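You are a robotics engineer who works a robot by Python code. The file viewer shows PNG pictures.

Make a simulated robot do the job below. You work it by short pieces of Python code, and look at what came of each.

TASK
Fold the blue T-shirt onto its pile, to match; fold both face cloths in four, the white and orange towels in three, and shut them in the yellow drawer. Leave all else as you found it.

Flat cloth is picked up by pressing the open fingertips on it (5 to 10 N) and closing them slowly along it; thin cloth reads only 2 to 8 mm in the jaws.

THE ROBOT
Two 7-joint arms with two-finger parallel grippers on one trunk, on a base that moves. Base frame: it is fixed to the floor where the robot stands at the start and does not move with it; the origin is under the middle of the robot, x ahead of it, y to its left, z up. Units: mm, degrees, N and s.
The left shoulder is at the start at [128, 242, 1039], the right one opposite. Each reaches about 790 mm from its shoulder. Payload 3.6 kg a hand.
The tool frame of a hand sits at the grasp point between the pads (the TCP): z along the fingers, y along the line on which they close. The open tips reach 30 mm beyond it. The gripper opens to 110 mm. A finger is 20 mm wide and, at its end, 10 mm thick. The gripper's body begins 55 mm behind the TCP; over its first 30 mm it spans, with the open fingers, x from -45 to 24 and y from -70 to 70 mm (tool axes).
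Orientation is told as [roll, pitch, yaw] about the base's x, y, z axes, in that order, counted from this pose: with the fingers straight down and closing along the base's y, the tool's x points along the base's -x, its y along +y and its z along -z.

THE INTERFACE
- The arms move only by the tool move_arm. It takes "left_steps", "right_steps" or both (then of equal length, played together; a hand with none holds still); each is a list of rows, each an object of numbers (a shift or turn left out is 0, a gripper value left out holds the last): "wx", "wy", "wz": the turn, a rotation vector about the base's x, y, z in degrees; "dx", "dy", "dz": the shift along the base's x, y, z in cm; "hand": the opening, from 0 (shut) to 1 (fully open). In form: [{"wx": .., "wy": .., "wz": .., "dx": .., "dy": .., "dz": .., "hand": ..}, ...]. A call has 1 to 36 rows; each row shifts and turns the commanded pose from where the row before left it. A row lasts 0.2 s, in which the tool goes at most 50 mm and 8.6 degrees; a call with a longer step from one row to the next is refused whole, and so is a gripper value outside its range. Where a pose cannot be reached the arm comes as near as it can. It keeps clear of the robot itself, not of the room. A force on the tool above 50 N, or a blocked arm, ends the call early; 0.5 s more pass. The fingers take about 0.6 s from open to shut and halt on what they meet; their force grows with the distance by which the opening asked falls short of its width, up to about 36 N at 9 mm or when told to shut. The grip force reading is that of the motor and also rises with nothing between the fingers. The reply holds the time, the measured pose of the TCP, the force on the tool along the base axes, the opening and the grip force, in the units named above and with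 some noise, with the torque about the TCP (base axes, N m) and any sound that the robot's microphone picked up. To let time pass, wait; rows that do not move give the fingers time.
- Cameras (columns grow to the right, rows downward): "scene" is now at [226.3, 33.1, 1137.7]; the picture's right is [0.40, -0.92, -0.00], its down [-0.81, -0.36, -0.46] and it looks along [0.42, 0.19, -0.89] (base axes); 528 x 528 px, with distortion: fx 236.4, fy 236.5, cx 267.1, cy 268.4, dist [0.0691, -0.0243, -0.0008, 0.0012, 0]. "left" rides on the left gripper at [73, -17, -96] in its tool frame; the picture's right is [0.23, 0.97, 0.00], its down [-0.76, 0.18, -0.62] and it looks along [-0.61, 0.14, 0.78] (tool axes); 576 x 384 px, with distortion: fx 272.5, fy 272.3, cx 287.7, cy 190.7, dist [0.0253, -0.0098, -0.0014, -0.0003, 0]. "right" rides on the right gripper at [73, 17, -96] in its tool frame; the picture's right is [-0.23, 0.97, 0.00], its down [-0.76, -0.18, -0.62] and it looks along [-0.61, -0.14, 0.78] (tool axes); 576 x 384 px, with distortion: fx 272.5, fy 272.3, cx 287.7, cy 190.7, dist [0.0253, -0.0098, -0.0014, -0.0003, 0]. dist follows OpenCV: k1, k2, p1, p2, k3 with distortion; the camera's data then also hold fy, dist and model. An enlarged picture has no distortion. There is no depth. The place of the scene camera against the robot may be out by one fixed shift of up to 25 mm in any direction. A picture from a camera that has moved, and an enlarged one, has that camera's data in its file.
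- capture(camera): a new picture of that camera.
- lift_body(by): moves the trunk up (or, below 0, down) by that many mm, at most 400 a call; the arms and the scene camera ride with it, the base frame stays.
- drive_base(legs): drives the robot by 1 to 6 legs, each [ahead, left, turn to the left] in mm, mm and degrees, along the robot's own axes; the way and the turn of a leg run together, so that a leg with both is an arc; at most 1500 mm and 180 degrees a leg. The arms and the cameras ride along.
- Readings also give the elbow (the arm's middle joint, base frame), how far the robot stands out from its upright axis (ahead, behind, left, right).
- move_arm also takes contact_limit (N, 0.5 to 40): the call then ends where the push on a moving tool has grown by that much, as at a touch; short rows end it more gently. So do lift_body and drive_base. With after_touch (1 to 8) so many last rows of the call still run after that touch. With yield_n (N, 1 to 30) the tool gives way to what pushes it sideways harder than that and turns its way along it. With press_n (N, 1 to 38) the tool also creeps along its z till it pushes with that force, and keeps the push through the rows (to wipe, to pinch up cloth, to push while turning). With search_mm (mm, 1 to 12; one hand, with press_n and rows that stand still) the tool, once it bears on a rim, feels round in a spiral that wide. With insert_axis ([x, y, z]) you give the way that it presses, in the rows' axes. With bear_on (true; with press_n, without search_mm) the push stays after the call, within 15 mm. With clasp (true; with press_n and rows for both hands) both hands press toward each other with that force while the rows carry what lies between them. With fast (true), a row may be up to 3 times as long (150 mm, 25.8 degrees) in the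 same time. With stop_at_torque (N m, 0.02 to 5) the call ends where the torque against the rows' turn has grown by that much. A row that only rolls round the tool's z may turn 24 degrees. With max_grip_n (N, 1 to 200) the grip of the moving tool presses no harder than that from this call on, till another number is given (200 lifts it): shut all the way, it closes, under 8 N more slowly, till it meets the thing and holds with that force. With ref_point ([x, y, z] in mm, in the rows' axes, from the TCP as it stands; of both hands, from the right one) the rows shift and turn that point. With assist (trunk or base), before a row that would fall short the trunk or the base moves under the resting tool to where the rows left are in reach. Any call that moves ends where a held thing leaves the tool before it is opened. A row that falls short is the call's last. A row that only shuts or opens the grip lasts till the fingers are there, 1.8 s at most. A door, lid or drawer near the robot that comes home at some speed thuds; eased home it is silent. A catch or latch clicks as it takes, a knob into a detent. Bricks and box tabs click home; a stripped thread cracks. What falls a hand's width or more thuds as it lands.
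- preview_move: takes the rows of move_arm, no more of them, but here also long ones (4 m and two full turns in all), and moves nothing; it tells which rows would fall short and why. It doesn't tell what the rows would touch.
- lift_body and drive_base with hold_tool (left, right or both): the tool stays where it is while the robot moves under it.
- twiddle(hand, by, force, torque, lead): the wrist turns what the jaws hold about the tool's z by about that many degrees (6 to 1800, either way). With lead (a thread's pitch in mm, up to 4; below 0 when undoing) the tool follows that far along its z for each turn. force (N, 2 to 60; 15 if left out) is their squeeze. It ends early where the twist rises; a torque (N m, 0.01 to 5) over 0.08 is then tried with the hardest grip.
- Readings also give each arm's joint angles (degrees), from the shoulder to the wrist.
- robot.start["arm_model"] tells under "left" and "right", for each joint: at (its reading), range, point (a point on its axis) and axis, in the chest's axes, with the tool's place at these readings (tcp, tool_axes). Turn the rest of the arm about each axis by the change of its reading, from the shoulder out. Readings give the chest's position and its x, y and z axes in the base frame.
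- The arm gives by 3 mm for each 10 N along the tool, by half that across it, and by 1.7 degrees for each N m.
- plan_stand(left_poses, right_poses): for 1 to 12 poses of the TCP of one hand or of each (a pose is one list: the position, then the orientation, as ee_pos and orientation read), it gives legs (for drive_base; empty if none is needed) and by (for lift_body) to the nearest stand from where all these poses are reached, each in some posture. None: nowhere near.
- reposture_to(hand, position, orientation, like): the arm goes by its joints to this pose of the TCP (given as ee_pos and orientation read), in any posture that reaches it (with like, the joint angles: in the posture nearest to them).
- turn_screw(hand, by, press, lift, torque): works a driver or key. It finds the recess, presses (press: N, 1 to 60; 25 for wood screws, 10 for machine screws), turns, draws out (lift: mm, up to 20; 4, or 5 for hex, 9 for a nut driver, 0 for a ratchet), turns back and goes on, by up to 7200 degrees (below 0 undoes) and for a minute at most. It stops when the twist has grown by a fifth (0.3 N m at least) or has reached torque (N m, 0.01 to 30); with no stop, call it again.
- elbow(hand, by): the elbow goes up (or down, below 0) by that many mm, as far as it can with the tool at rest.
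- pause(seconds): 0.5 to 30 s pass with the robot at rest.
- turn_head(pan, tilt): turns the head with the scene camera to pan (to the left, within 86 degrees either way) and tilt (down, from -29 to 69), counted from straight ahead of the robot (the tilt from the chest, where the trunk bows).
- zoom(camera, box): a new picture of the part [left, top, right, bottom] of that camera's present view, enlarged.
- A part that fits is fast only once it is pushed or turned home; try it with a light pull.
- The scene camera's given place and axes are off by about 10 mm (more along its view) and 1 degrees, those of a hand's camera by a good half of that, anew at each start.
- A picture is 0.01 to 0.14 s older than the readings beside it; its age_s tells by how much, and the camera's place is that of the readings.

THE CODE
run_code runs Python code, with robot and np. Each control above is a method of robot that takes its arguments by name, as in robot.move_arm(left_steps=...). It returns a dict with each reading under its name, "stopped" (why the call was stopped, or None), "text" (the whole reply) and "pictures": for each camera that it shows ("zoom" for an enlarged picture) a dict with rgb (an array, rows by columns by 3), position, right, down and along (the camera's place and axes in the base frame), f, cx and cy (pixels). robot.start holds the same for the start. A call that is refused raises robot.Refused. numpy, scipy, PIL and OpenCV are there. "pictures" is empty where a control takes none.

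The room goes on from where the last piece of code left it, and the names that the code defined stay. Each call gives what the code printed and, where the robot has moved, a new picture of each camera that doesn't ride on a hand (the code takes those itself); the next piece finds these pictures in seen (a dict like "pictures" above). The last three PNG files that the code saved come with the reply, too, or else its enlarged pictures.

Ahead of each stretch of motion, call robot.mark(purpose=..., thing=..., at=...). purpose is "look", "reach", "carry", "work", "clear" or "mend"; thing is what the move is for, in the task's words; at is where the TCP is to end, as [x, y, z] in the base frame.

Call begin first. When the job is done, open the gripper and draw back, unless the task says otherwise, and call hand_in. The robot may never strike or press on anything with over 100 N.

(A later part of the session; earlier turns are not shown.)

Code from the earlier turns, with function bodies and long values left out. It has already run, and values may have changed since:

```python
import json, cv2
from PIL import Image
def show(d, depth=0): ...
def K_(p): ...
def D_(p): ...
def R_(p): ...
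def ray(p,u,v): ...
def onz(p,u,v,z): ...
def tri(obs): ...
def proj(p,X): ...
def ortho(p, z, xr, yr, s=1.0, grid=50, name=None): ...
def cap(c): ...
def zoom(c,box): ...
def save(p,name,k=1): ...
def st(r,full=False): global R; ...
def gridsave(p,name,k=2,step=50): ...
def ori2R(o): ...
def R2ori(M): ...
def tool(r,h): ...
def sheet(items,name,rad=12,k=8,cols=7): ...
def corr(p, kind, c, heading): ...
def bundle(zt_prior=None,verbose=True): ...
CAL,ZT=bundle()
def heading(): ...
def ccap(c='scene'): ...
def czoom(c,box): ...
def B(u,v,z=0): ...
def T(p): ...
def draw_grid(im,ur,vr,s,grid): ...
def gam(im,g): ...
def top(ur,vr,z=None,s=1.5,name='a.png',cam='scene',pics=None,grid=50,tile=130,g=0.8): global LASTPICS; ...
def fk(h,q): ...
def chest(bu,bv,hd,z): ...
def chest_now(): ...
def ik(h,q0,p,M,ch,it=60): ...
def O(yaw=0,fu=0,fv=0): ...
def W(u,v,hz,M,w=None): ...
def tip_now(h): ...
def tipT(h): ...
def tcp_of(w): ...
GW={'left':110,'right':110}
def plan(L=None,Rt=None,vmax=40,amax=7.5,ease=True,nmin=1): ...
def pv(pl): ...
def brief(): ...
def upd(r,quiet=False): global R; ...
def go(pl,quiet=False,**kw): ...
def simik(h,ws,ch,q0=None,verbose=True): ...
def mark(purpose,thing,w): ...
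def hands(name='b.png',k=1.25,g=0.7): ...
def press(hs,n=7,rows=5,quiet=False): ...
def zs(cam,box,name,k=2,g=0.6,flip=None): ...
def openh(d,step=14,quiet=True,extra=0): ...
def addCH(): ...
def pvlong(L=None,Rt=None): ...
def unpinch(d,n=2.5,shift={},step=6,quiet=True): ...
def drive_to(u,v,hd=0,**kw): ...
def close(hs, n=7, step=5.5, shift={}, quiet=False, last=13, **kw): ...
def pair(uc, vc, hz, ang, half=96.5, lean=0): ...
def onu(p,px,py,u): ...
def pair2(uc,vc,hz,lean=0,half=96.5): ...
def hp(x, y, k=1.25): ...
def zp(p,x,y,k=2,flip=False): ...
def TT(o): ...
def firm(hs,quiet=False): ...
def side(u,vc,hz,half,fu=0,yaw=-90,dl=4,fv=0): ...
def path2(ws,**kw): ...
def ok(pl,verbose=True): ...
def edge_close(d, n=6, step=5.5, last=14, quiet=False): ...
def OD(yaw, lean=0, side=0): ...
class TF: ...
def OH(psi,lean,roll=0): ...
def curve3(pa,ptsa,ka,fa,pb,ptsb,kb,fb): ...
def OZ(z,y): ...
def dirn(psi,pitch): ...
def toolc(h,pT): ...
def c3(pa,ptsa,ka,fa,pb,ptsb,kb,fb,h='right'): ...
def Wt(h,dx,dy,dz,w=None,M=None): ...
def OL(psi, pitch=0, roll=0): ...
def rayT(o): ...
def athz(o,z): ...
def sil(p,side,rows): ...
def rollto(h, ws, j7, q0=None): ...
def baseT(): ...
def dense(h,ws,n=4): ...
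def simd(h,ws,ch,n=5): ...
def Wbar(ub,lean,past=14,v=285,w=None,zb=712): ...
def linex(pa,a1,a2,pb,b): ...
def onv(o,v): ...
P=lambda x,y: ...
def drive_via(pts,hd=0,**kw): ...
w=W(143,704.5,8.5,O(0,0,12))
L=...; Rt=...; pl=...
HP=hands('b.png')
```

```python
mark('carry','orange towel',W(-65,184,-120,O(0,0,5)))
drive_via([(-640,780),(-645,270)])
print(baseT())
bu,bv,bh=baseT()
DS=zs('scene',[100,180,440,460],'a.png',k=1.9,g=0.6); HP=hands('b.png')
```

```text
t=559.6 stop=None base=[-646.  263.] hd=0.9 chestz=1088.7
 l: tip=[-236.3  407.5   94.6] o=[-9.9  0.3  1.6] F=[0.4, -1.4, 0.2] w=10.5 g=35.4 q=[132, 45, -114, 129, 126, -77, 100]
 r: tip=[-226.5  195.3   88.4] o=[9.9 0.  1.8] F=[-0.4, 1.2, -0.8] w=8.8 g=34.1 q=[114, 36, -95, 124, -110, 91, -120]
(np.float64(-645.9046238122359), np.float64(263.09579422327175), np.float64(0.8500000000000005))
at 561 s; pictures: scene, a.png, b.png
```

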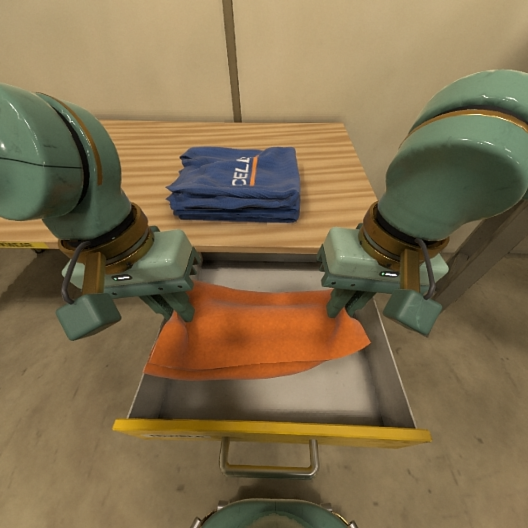

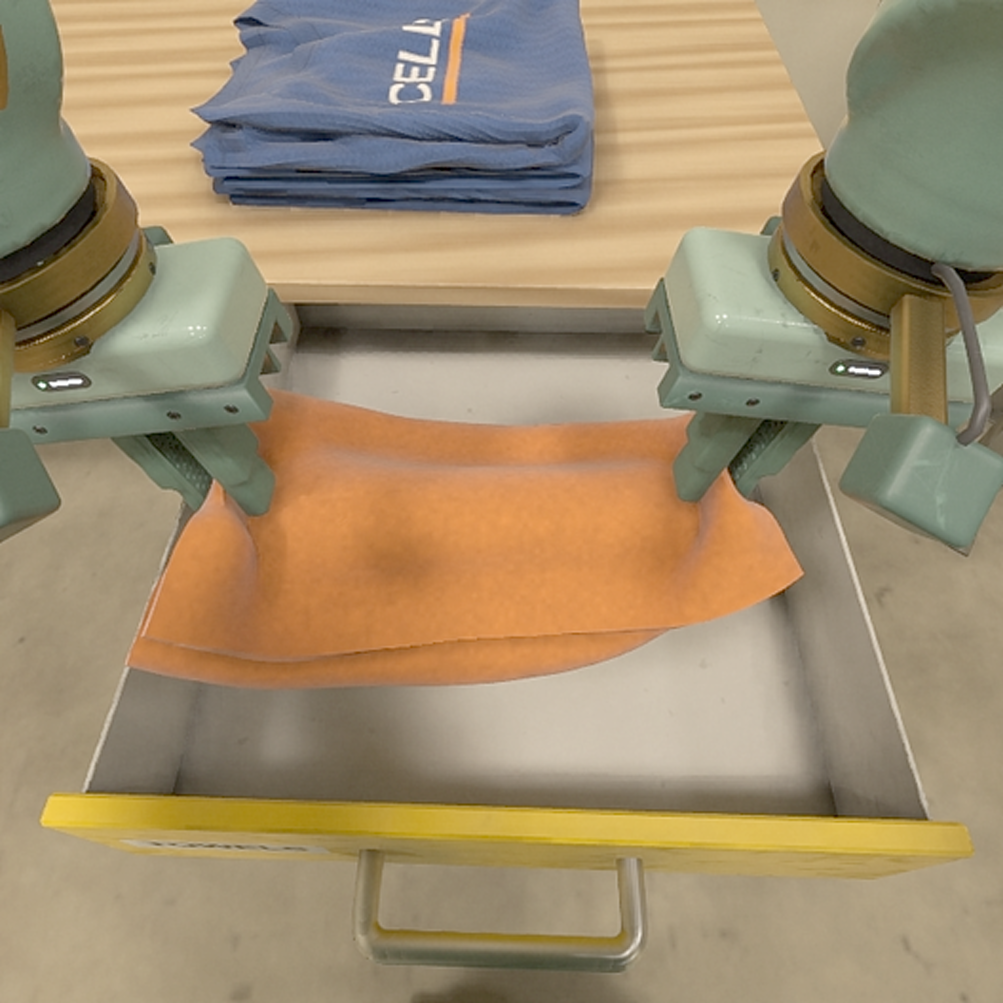

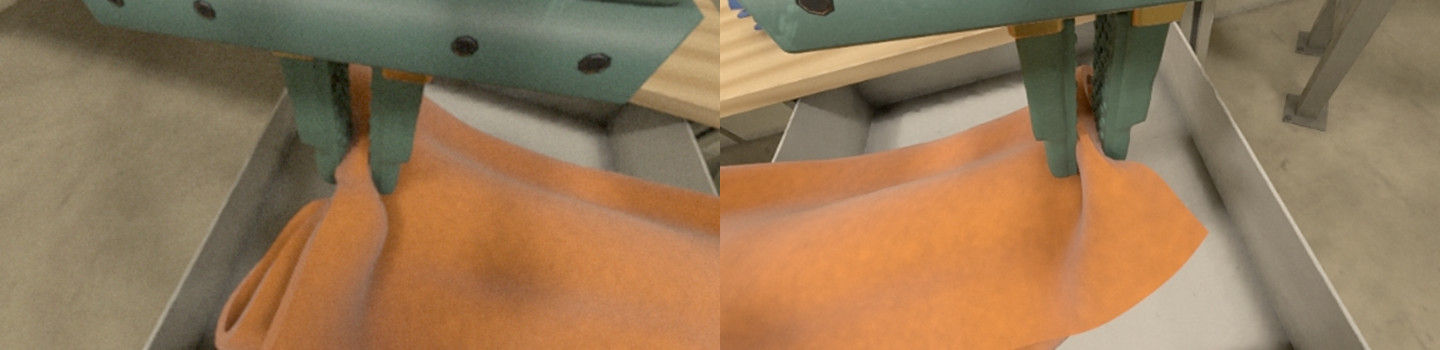

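```python
P=lambda x,y: zp(DS,x,y,1.9)
print('walls',athz(P(86,790),-28).round(0),athz(P(926,815),-28).round(0),athz(P(815,445),-28).round(0),'front',athz(P(500,803),-24).round(0),'table',athz(P(450,286),0).round(0))
L=[W(-190,400,40,O(0,0,-8)),W(-125,394,-55,O(0,0,-6))]; Rt=[W(-185,187,35,O(0,0,8)),W(-123,181,-60,O(0,0,6))]
pl=plan(L,Rt,vmax=32)
if ok(pl): go(pl)
DS=zs('scene',[160,220,400,420],'a.png',k=1.9,g=0.6); HP=hands('b.png')
```

```text
walls [-336.  493.  -28.] [-336.   81.  -28.] [-123.   79.  -28.] front [-337.  288.  -24.] table [ -4. 334.   0.]
rows 7 every row is in reach
t=562.6 stop=None base=[-646.  263.] hd=0.9 chestz=1088.5
 l: tip=[-125.2  394.6  -55.5] o=[-6.3 -0.1  0.1] F=[0.0, -2.7, 0.2] w=10.1 g=35.6 q=[108, 30, -116, 97, 112, -70, 84]
 r: tip=[-123.8  182.1  -59.6] o=[6.2 0.  0.3] F=[-0.1, 2.3, -0.4] w=8.8 g=34.3 q=[99, 28, -106, 95, -117, 79, -133]
  >> left joints allow a turn about the tool's z of: [260.0, -100.0]
  >> right joints allow a turn about the tool's z of: [330.0, -40.0]
at 563 s; pictures: scene, a.png, b.png
```

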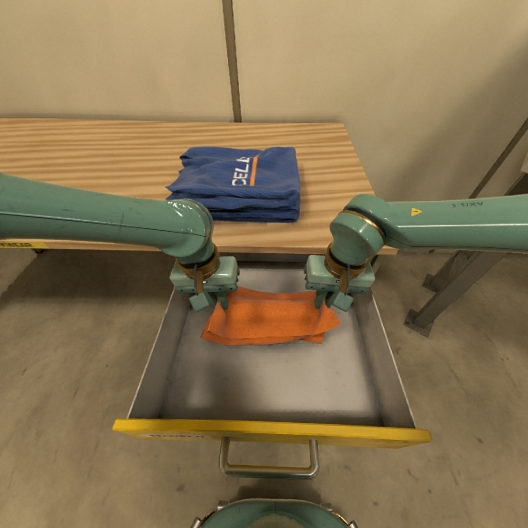

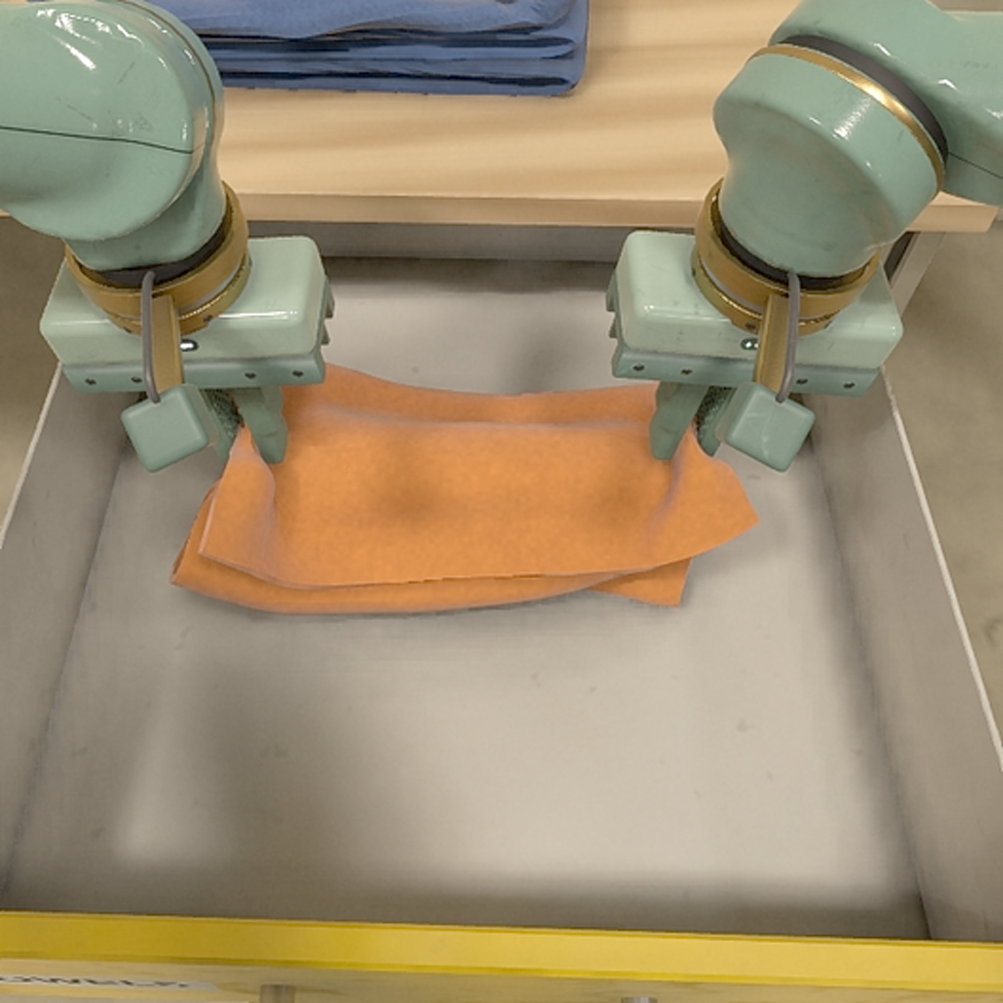

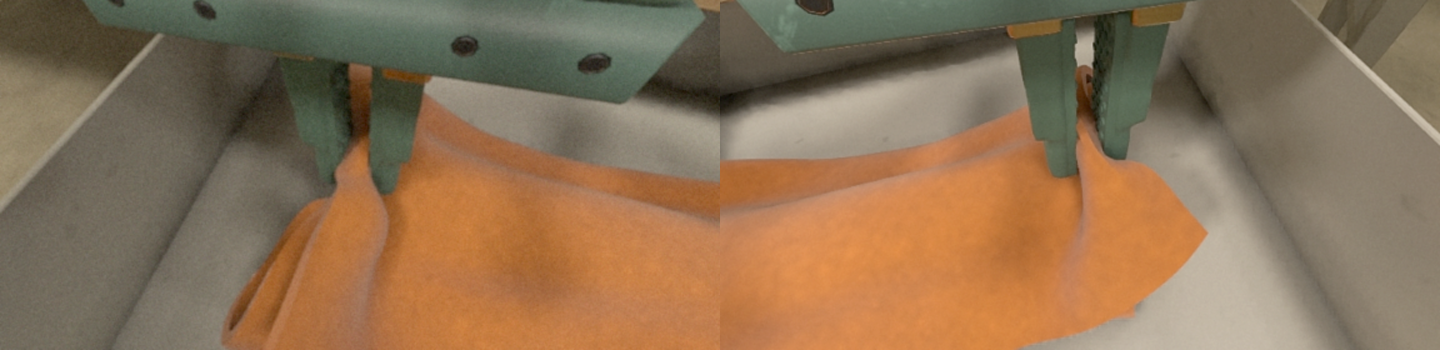

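```python
L=[W(-105,394,-82,O(0,0,-6)),W(-68,394,-108,O(0,0,-7))]; Rt=[W(-103,182,-87,O(0,0,6)),W(-66,182,-113,O(0,0,7))]
pl=plan(L,Rt,vmax=14)
if ok(pl): go(pl)
DS=zs('scene',[160,220,400,420],'a.png',k=1.9,g=0.6); HP=hands('b.png')
```

```text
rows 7 every row is in reach
t=564.9 stop=None base=[-646.  263.] hd=0.9 chestz=1088.4
 l: tip=[ -68.   394.  -107.3] o=[-6.9  0.1  0. ] F=[0.4, -1.8, 0.9] w=10.1 g=35.1 q=[98, 23, -113, 76, 114, -69, 70]
 r: tip=[ -66.   182.6 -113.5] o=[ 6.8  0.2 -0.3] F=[-0.3, 1.9, -0.1] w=8.8 g=34.7 q=[92, 20, -105, 73, -112, 74, -146]
  >> left joints allow a turn about the tool's z of: [240.0, -120.0]
  >> right joints allow a turn about the tool's z of: [340.0, -30.0]
at 565 s; pictures: scene, a.png, b.png
```

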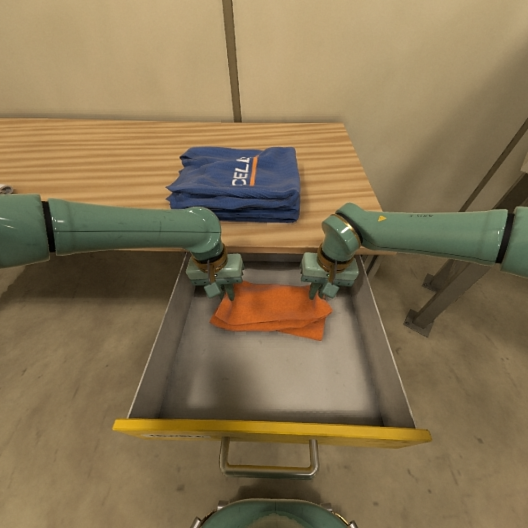

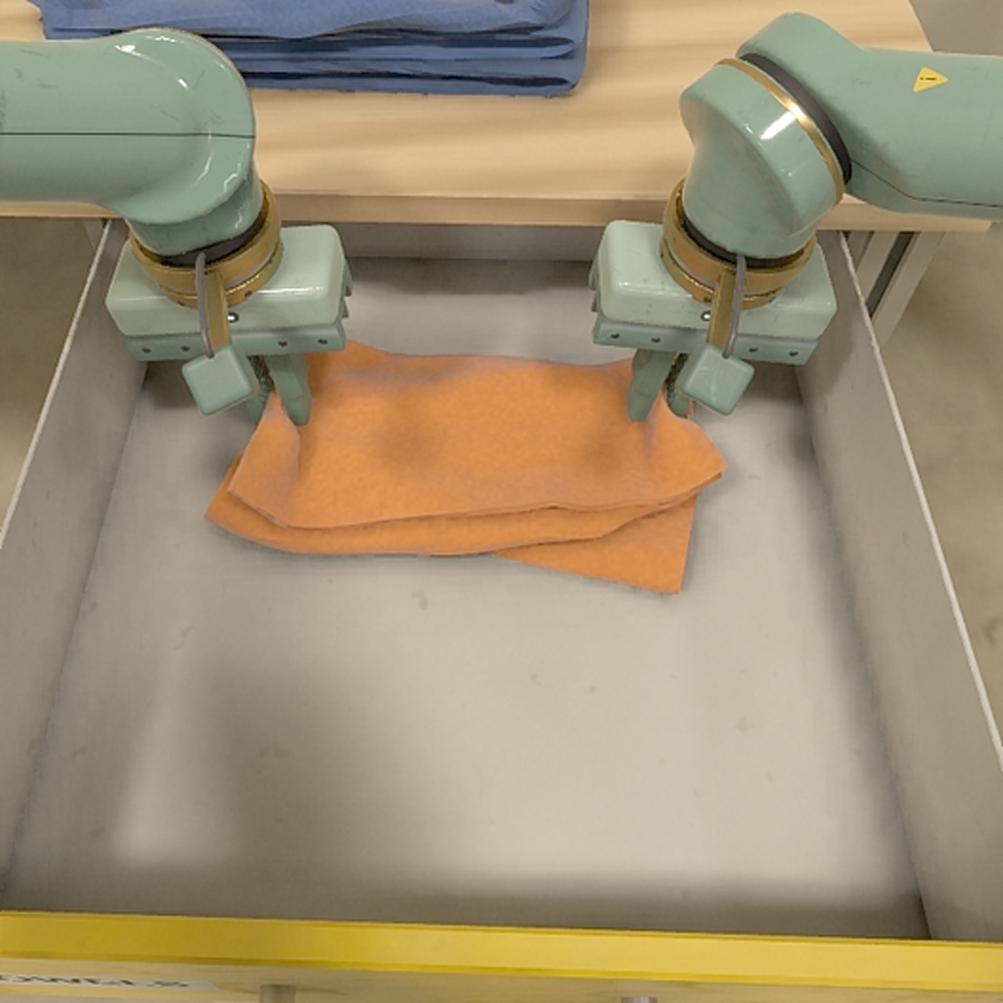

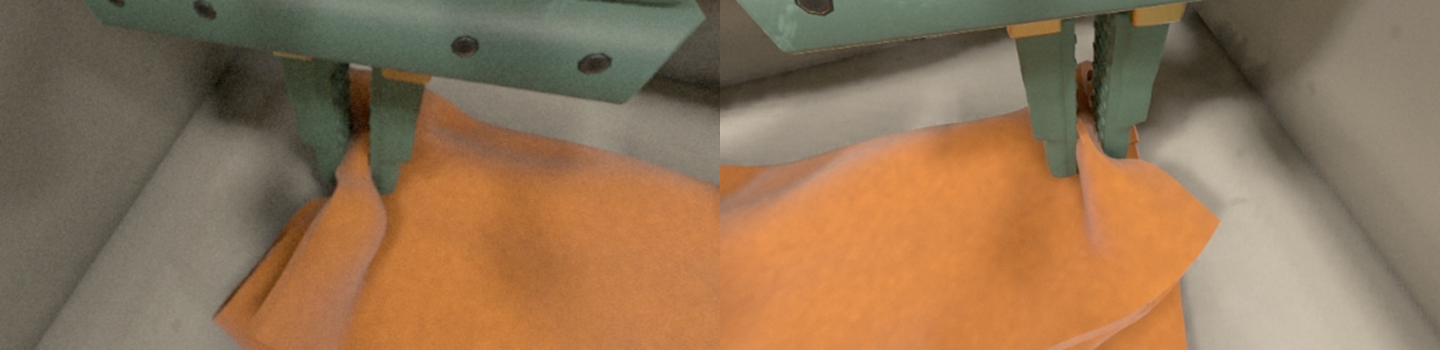

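```python
zs('scene',[270,275,345,350],'a.png',k=1.9,g=0.6); zs('right',[130,0,400,190],'b.png',k=1.8,g=0.7);
```

```text
at 565 s; pictures: a.png, b.png
```

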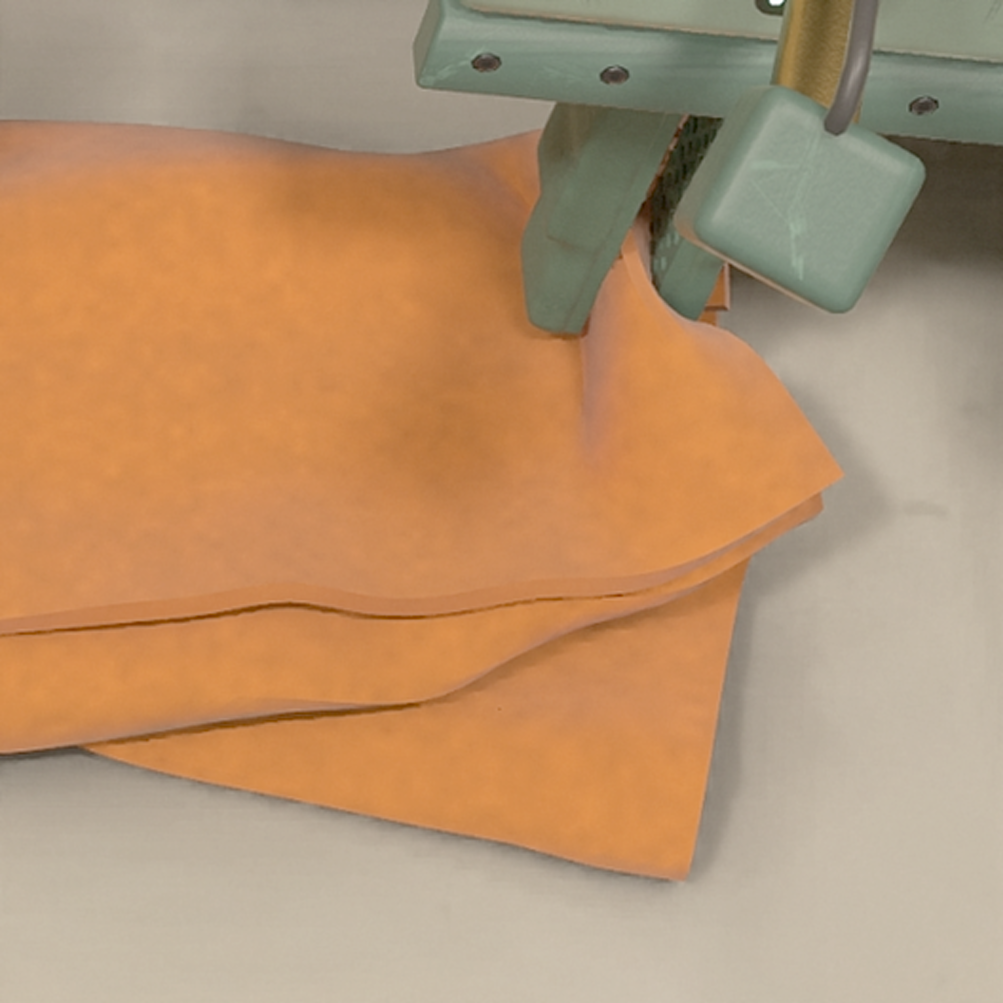

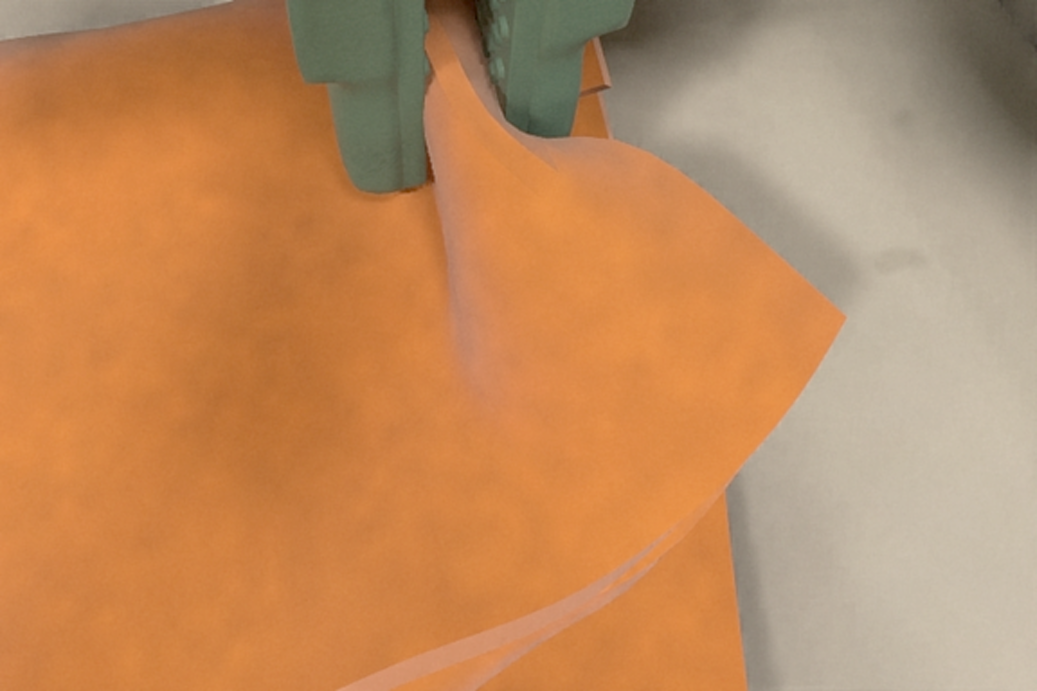

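```python
L=[W(-95,394,-106,O(0,0,-7)),W(-128,394,-108,O(0,0,-7))]; Rt=[W(-95,183,-108,O(0,0,7)),W(-134,183,-110,O(0,0,7))]
mark('mend','orange towel',Rt[-1])
pl=plan(L,Rt,vmax=12)
if ok(pl): go(pl)
DS=zs('scene',[160,220,400,420],'a.png',k=1.9,g=0.6); HP=hands('b.png')
```

```text
rows 7 every row is in reach
t=566.8 stop=None base=[-646.  263.] hd=0.9 chestz=1088.3
 l: tip=[-128.1  394.1 -108.1] o=[-7.1  0.1 -0. ] F=[0.2, -1.7, 0.4] w=10.1 g=35.9 q=[101, 28, -118, 93, 106, -64, 81]
 r: tip=[-134.   182.3 -109.9] o=[ 7.  -0.   0.2] F=[0.0, 1.6, 0.1] w=8.8 g=34.4 q=[94, 27, -107, 94, -120, 73, -130]
  >> left joints allow a turn about the tool's z of: [250.0, -100.0]
  >> right joints allow a turn about the tool's z of: [330.0, -50.0]
at 567 s; pictures: scene, a.png, b.png
```

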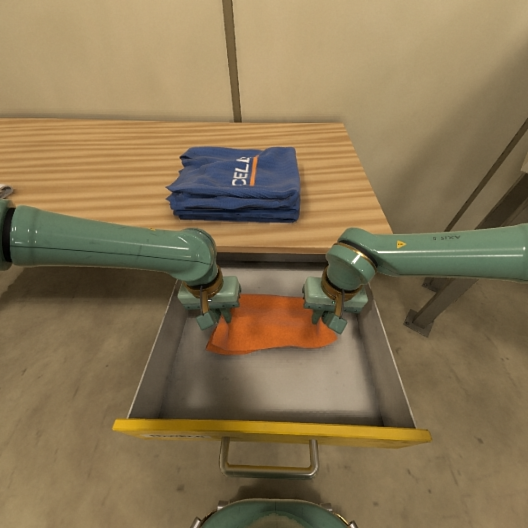

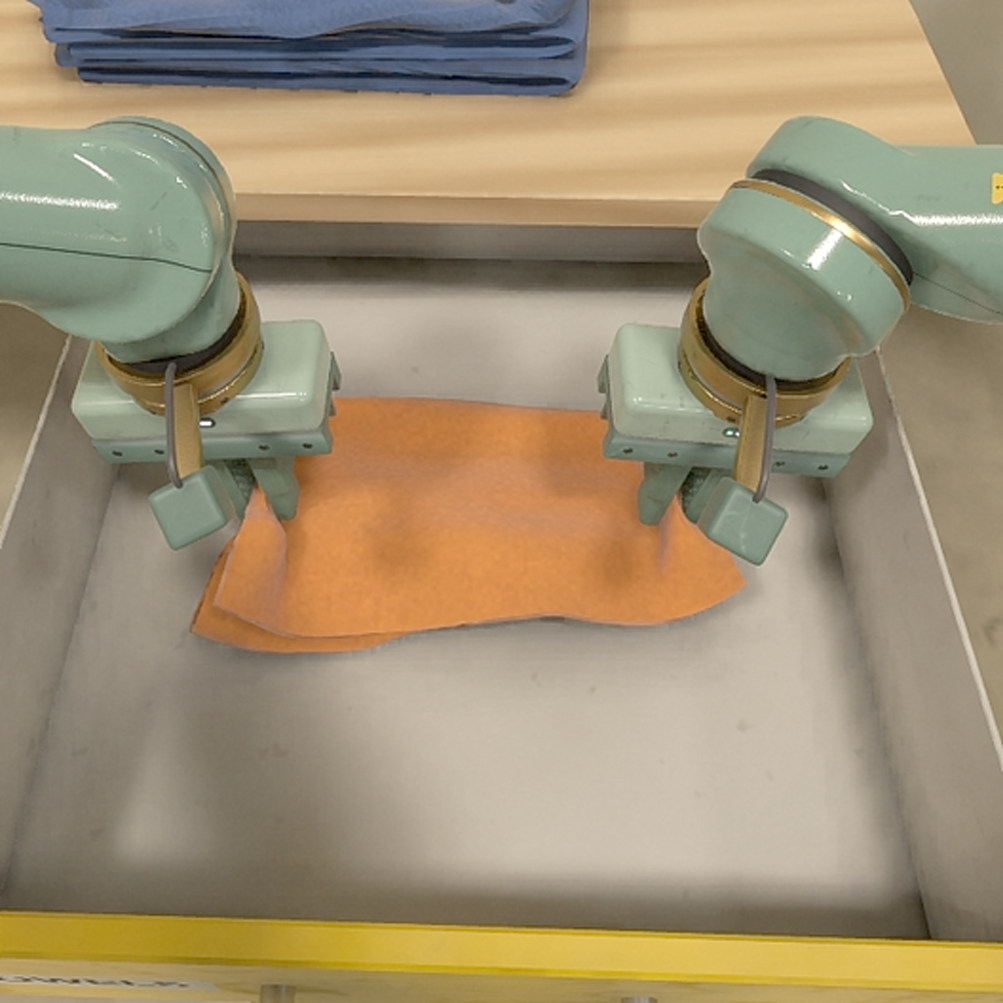

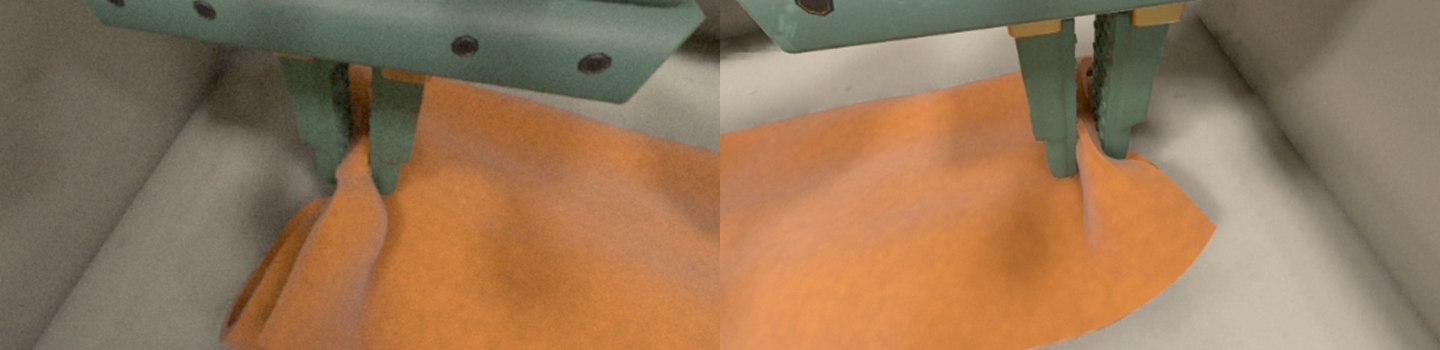

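```python
brief()
print(tipT('left'),tipT('right'),baseT(),GW)
```

```text
t=566.8 stop=None base=[-646.  263.] hd=0.9 chestz=1088.3
 l: tip=[-128.1  394.1 -108.1] o=[-7.1  0.1 -0. ] F=[0.2, -1.7, 0.4] w=10.1 g=35.9 q=[101, 28, -118, 93, 106, -64, 81]
 r: tip=[-134.   182.3 -109.9] o=[ 7.  -0.   0.2] F=[0.0, 1.6, 0.1] w=8.8 g=34.4 q=[94, 27, -107, 94, -120, 73, -130]
  >> left joints allow a turn about the tool's z of: [250.0, -100.0]
  >> right joints allow a turn about the tool's z of: [330.0, -50.0]
[-128.1  394.1 -108.1] [-134.   182.3 -109.9] (np.float64(-645.8704027445664), np.float64(263.3938360299492), np.float64(0.8500000000000005)) {'left': np.float64(0.0), 'right': np.float64(0.0)}
at 567 s; pictures: none, as the robot has not moved
```

```python
_=top((-380,100),(40,540),z=ZT-125,s=2,name='a.png')
HP=hands('b.png')
```

```text
at 567 s; pictures: a.png, b.png
```

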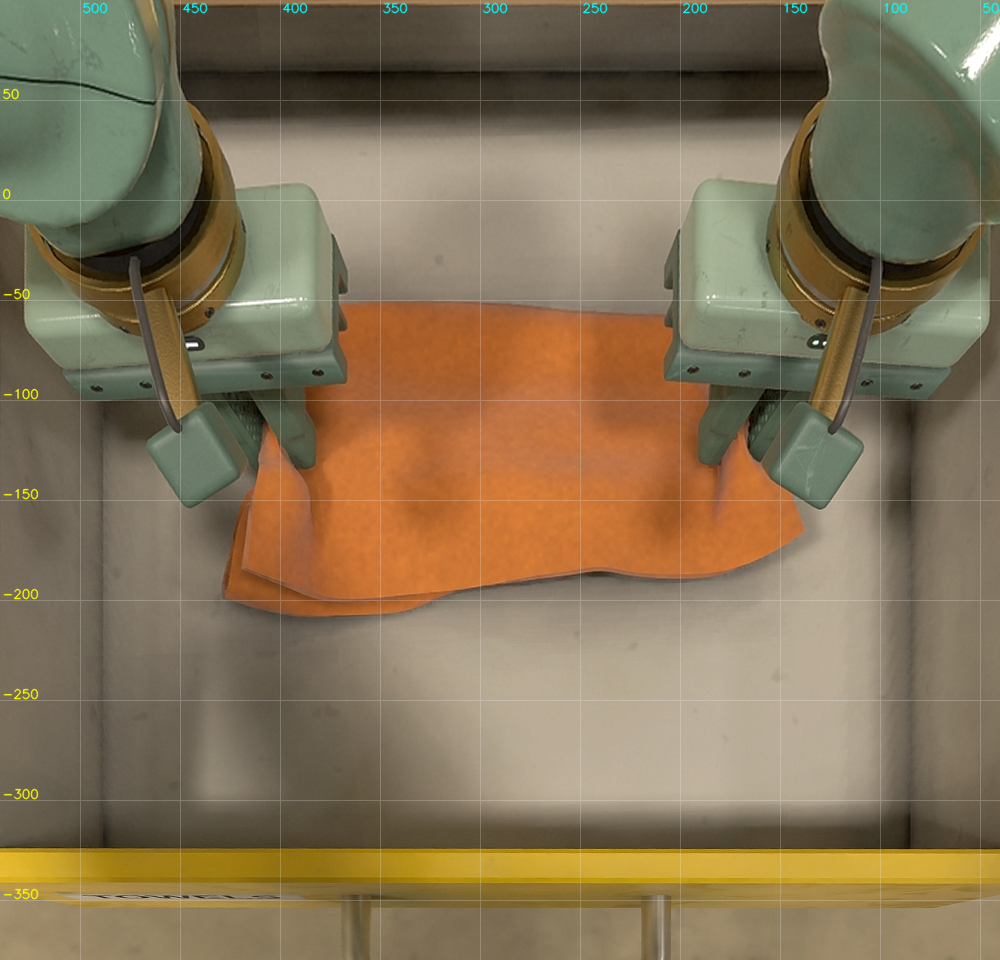

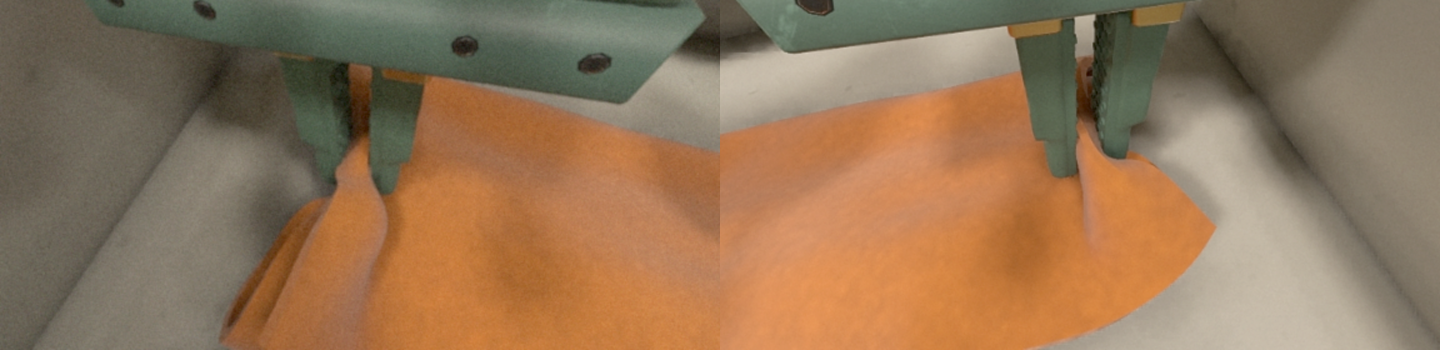

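```python
L=[W(-98,395,-119,O(0,0,-6))]; Rt=[W(-104,181,-124,O(0,0,6))]
pl=plan(L,Rt,vmax=8)
if ok(pl):
    mark('carry','orange towel',L[-1]); go(pl,contact_limit=5)
_=top((-380,100),(40,540),z=ZT-125,s=2,name='a.png')
HP=hands('b.png')
```

```text
rows 6 every row is in reach
t=568.7 stop=None base=[-646.  263.] hd=0.9 chestz=1088.3
 l: tip=[ -98.2  394.6 -119. ] o=[-6.2  0.1  0.1] F=[0.0, -3.0, 0.8] w=10.5 g=35.4 q=[99, 25, -116, 83, 109, -66, 75]
 r: tip=[-103.6  181.1 -123.9] o=[6.5 0.  0.1] F=[-0.6, 3.0, 0.3] w=8.8 g=34.9 q=[92, 24, -107, 84, -117, 72, -137]
  >> left joints allow a turn about the tool's z of: [250.0, -110.0]
  >> right joints allow a turn about the tool's z of: [330.0, -40.0]
at 569 s; pictures: scene, a.png, b.png
```

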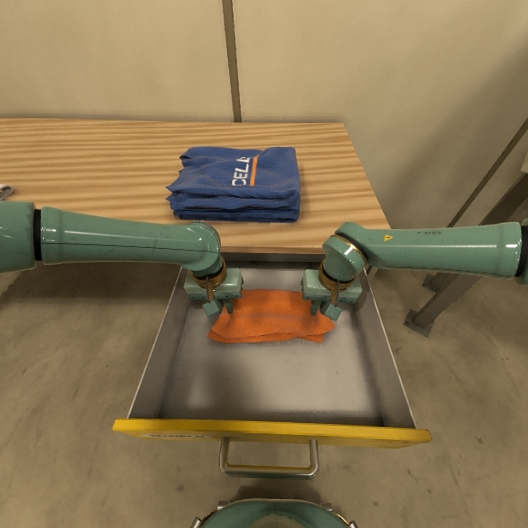

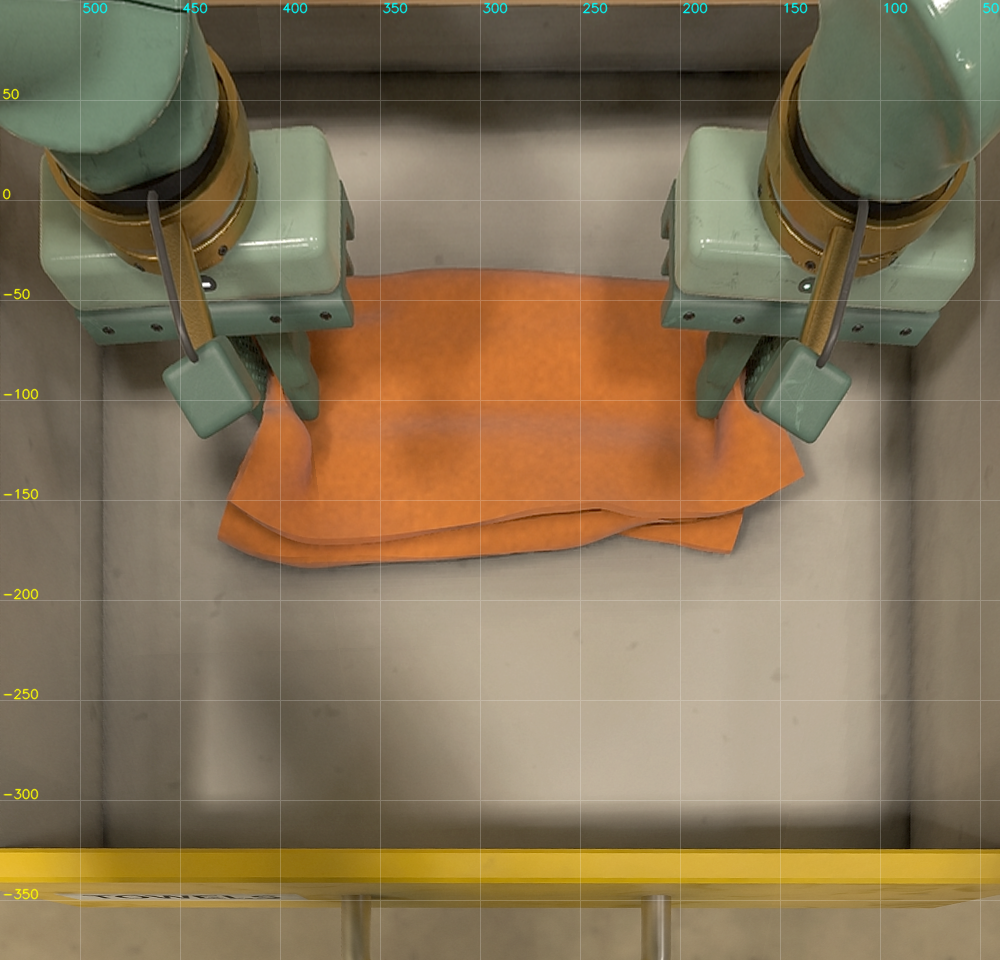

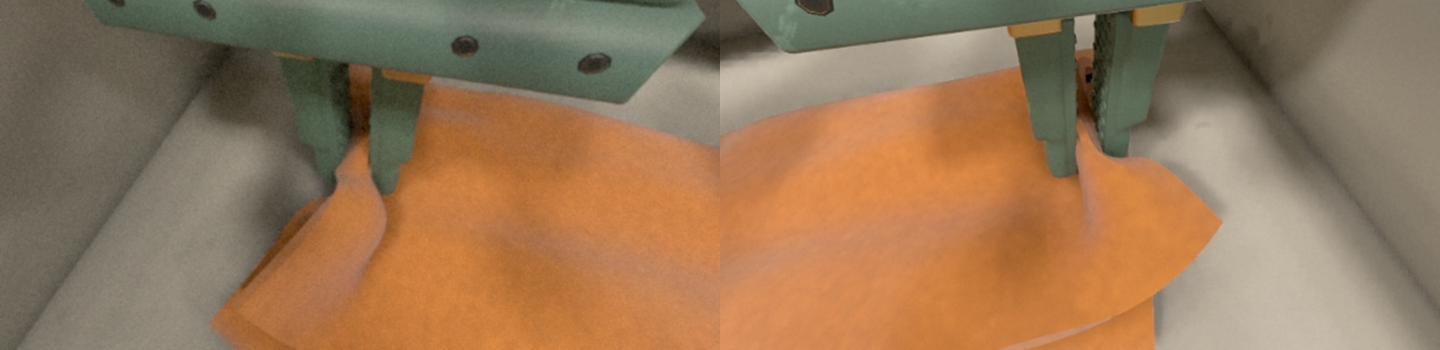

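```python
p=zs('scene',[285,305,345,355],'a.png',k=2,g=0.7)
p2=zs('right',[100,0,400,200],'b.png',k=2,g=0.7)
pr=ccap('right'); Image.fromarray(cv2.resize(gam(pr['rgb'],0.7)[::-1,::-1],None,fx=2,fy=2,interpolation=cv2.INTER_CUBIC)).save('c.png')
```

```text
at 569 s; pictures: a.png, b.png, c.png
```

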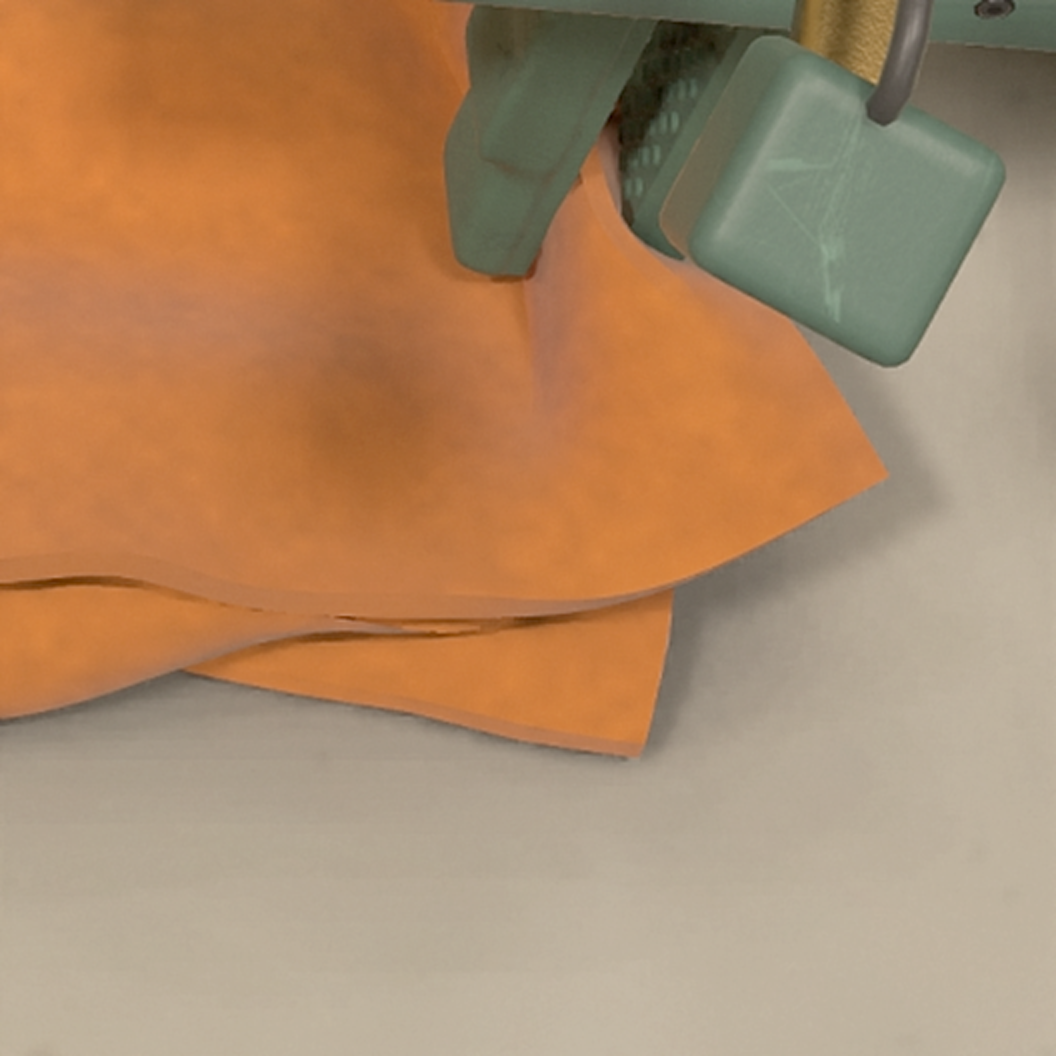

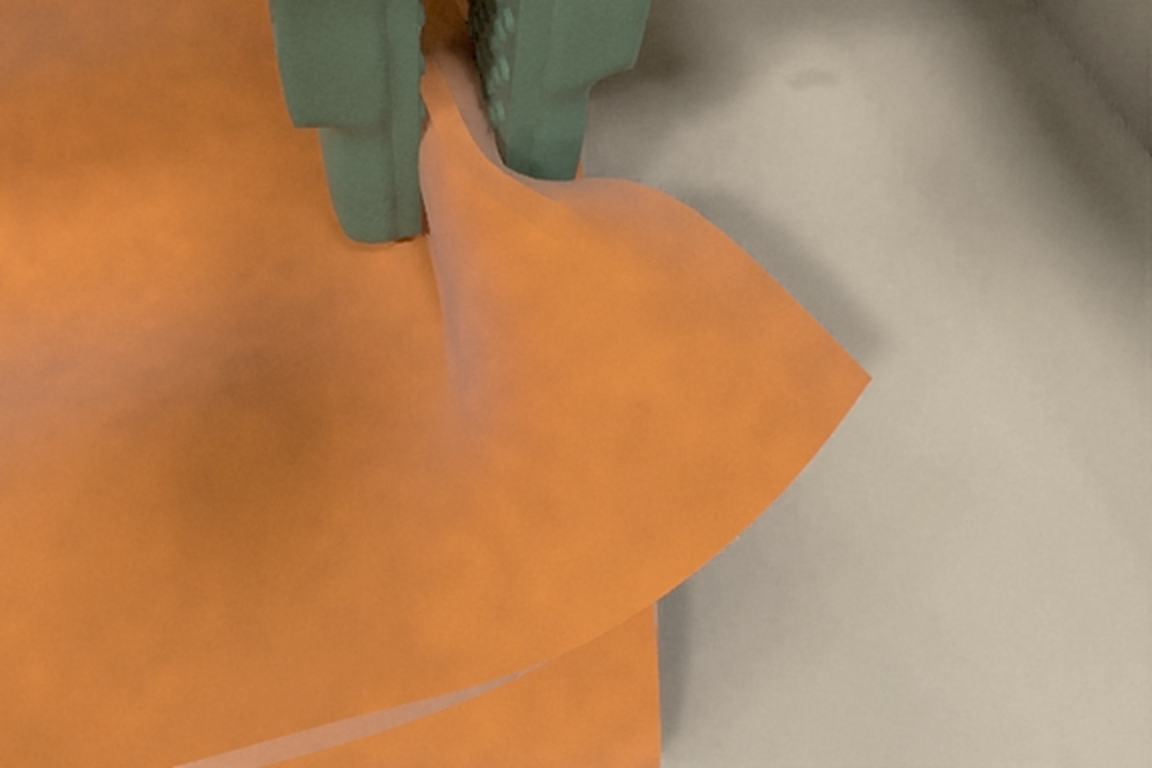

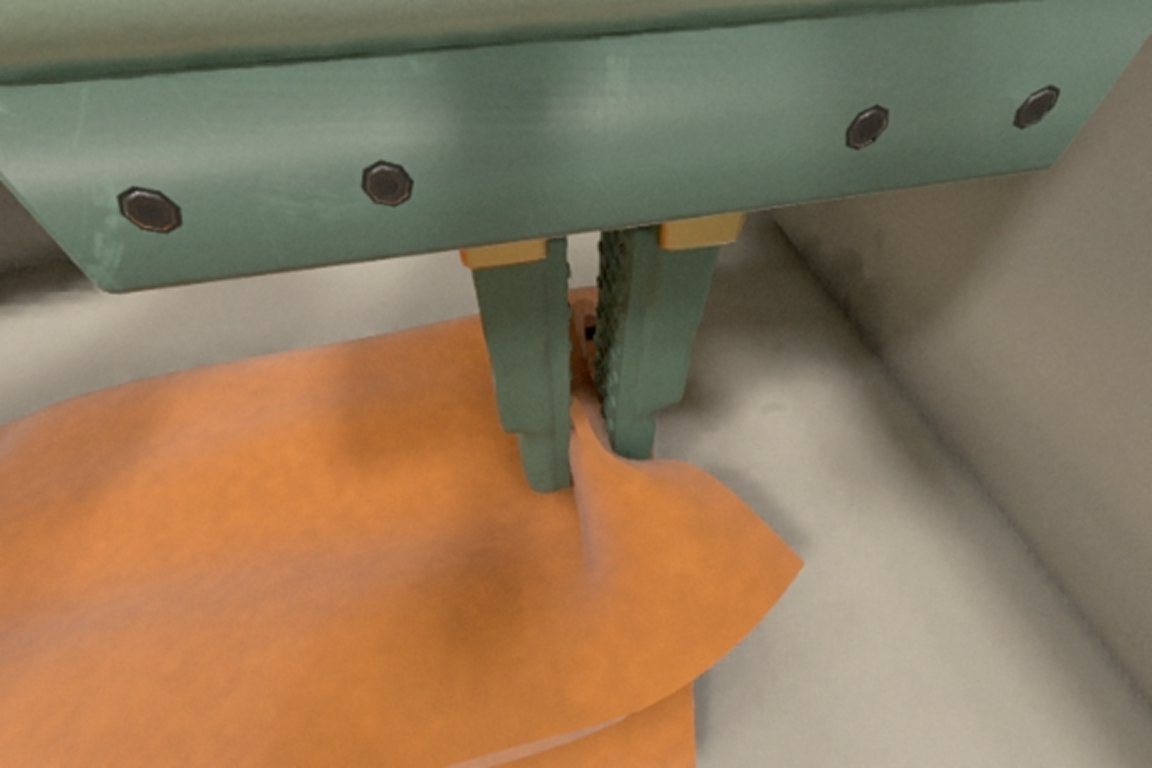

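```python
print([k for k in R.keys()])
s=ccap('scene')
print(T(s['position']))
for xy in [(418,322),(432,283)]:
    print(athz(zp(s,xy[0],xy[1],k=1),-800))
print(T(np.array(R['right_elbow'])) if 'right_elbow' in R else None)
```

```text
['stopped', 'text', 't', 'left_ee_pos', 'left_orientation', 'left_contact_force', 'left_wrist_torque', 'left_gripper_width', 'left_grasp_force', 'left_joint angles', 'left_elbow', 'right_ee_pos', 'right_orientation', 'right_contact_force', 'right_wrist_torque', 'right_gripper_width', 'right_grasp_force', 'right_joint angles', 'right_elbow', "left joints allow a turn about the tool's z of", "right joints allow a turn about the tool's z of", 'trunk travel left (down, up)', 'robot x, y, heading', 'stands out', 'chest position', 'chest axes', 'head pan, tilt', 'pictures']
[-397.44424007  287.60772198 1184.18699308]
[ 253.73808708 -503.72251666 -800.        ]
[ 521.09864997 -685.69512339 -800.        ]
[-243.53742109  -69.67441804 1011.9       ]
at 569 s; pictures: none, as the robot has not moved
```

```python
GW['right']=R['right_gripper_width']
Rt=[W(-104,180,-119,O(0,0,5),30)]
pl=plan(None,Rt,vmax=3,ease=False)
mark('mend','orange towel',Rt[-1]); go(pl,quiet=True)
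L=[W(-98,395,-116,O(0,0,-6)),W(-102,392,-40,O(0,0,-6)),W(-112,380,185,O(0,0,0))]
Rt=[W(-108,178,-75,O(0,0,3)),W(-125,160,10,O(0,0,8)),W(-200,-30,70,O(0,0,30))]
pl=plan(L,Rt,vmax=30)
simd('left',L,chest(-646,263,0.85,1088)); simd('right',Rt,chest(-646,263,0.85,1088))
if ok(pl):
    mark('mend','orange towel',L[-1]); go(pl)
    pr=ccap('right'); pl_=ccap('left')
    Image.fromarray(np.hstack([cv2.resize(gam(p['rgb'],0.7)[::-1,::-1],None,fx=1.4,fy=1.4,interpolation=cv2.INTER_CUBIC) for p in (pl_,pr)])).save('b.png')
    zs('scene',[120,140,340,360],'a.png',k=2,g=0.7)
```

```text
l [-98. 395. 685.] err 0.0 0.0 q [  94.   27. -109.   84.  106.  -72.   77.] elb [-258.  627. 1024.] d 486.0
l [-102.  392.  761.] err 0.0 0.0 q [ 100.   31. -103.   92.  113.  -82.   84.] elb [-261.  644. 1057.] d 460.0
l [-112.  380.  986.] err 0.0 0.0 q [ 124.   27.  -95.   91.  146. -114.  101.] elb [-266.  624. 1179.] d 463.0
r [-108.  178.  726.] err 0.0 0.0 q [ 100.   23. -109.   89. -115.   78. -135.] elb [-236.  -71. 1050.] d 470.0
r [-125.  160.  811.] err 0.0 0.0 q [ 109.   33. -106.  101. -109.   81. -136.] elb [-255. -120. 1097.] d 425.0
r [-200.  -30.  871.] err 0.5 4.2 q [ 104.   81.  -93.  115.  -90.   83. -170.] elb [-453. -280. 1080.] d 371.0
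rows 13 right hand would fall short: row 13 (row 13: joint 7 at its end (1 is at the shoulder); short by 7.0 mm and 1.0 degrees; another posture of the arm reaches the last pose; with assist the robot looks for a place from which the rows are in reach)
at 570 s; pictures: scene
```

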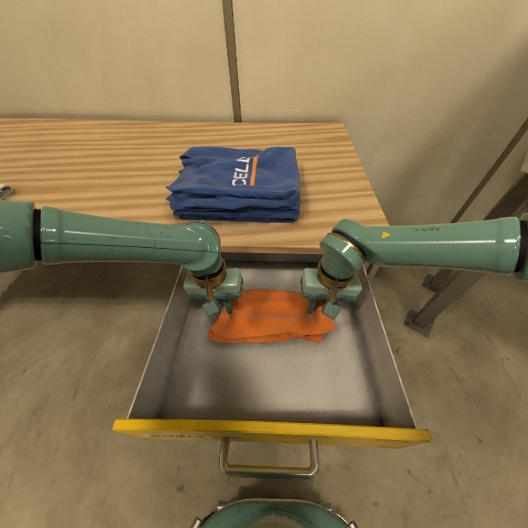

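```python
L=[W(-98,395,-116,O(0,0,-6)),W(-102,392,-40,O(0,0,-6)),W(-112,380,175,O(0,0,0))]
Rt=[W(-108,178,-75,O(0,0,3)),W(-125,160,10,O(0,0,6)),W(-190,20,70,O(-5,0,18))]
pl=plan(L,Rt,vmax=30)
simd('right',Rt,chest(-646,263,0.85,1088))
if ok(pl):
    mark('mend','orange towel',L[-1]); go(pl)
    pr=ccap('right'); pl_=ccap('left')
    Image.fromarray(np.hstack([cv2.resize(gam(p['rgb'],0.7)[::-1,::-1],None,fx=1.4,fy=1.4,interpolation=cv2.INTER_CUBIC) for p in (pl_,pr)])).save('b.png')
    zs('scene',[120,140,340,360],'a.png',k=2,g=0.7)
```

```text
r [-108.  178.  726.] err 0.0 0.0 q [ 100.   23. -109.   89. -115.   78. -135.] elb [-236.  -71. 1050.] d 470.0
r [-125.  160.  811.] err 0.0 0.0 q [ 110.   32. -107.  101. -110.   83. -135.] elb [-252. -113. 1101.] d 427.0
r [-190.   20.  871.] err 0.0 0.0 q [ 118.   68. -107.  120. -100.   83. -150.] elb [-390. -255. 1109.] d 350.0
rows 13 every row is in reach
t=572.8 stop=None base=[-646.  263.] hd=0.9 chestz=1088.5
 l: tip=[-110.8  379.5  175.2] o=[ 0.2 -0.2 -0.3] F=[0.3, -0.4, -0.2] w=10.1 g=34.5 q=[135, 24, -112, 91, 147, -98, 89]
 r: tip=[-190.7   19.6   69.3] o=[17.9  1.3 -4.7] F=[0.1, 0.0, -0.4] w=29.7 g=0.0 q=[113, 70, -100, 121, -102, 86, -150]
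  >> left joints allow a turn about the tool's z of: [310.0, -100.0]
  >> right joints allow a turn about the tool's z of: [320.0, -20.0]
at 575 s; pictures: scene, b.png, a.png
```

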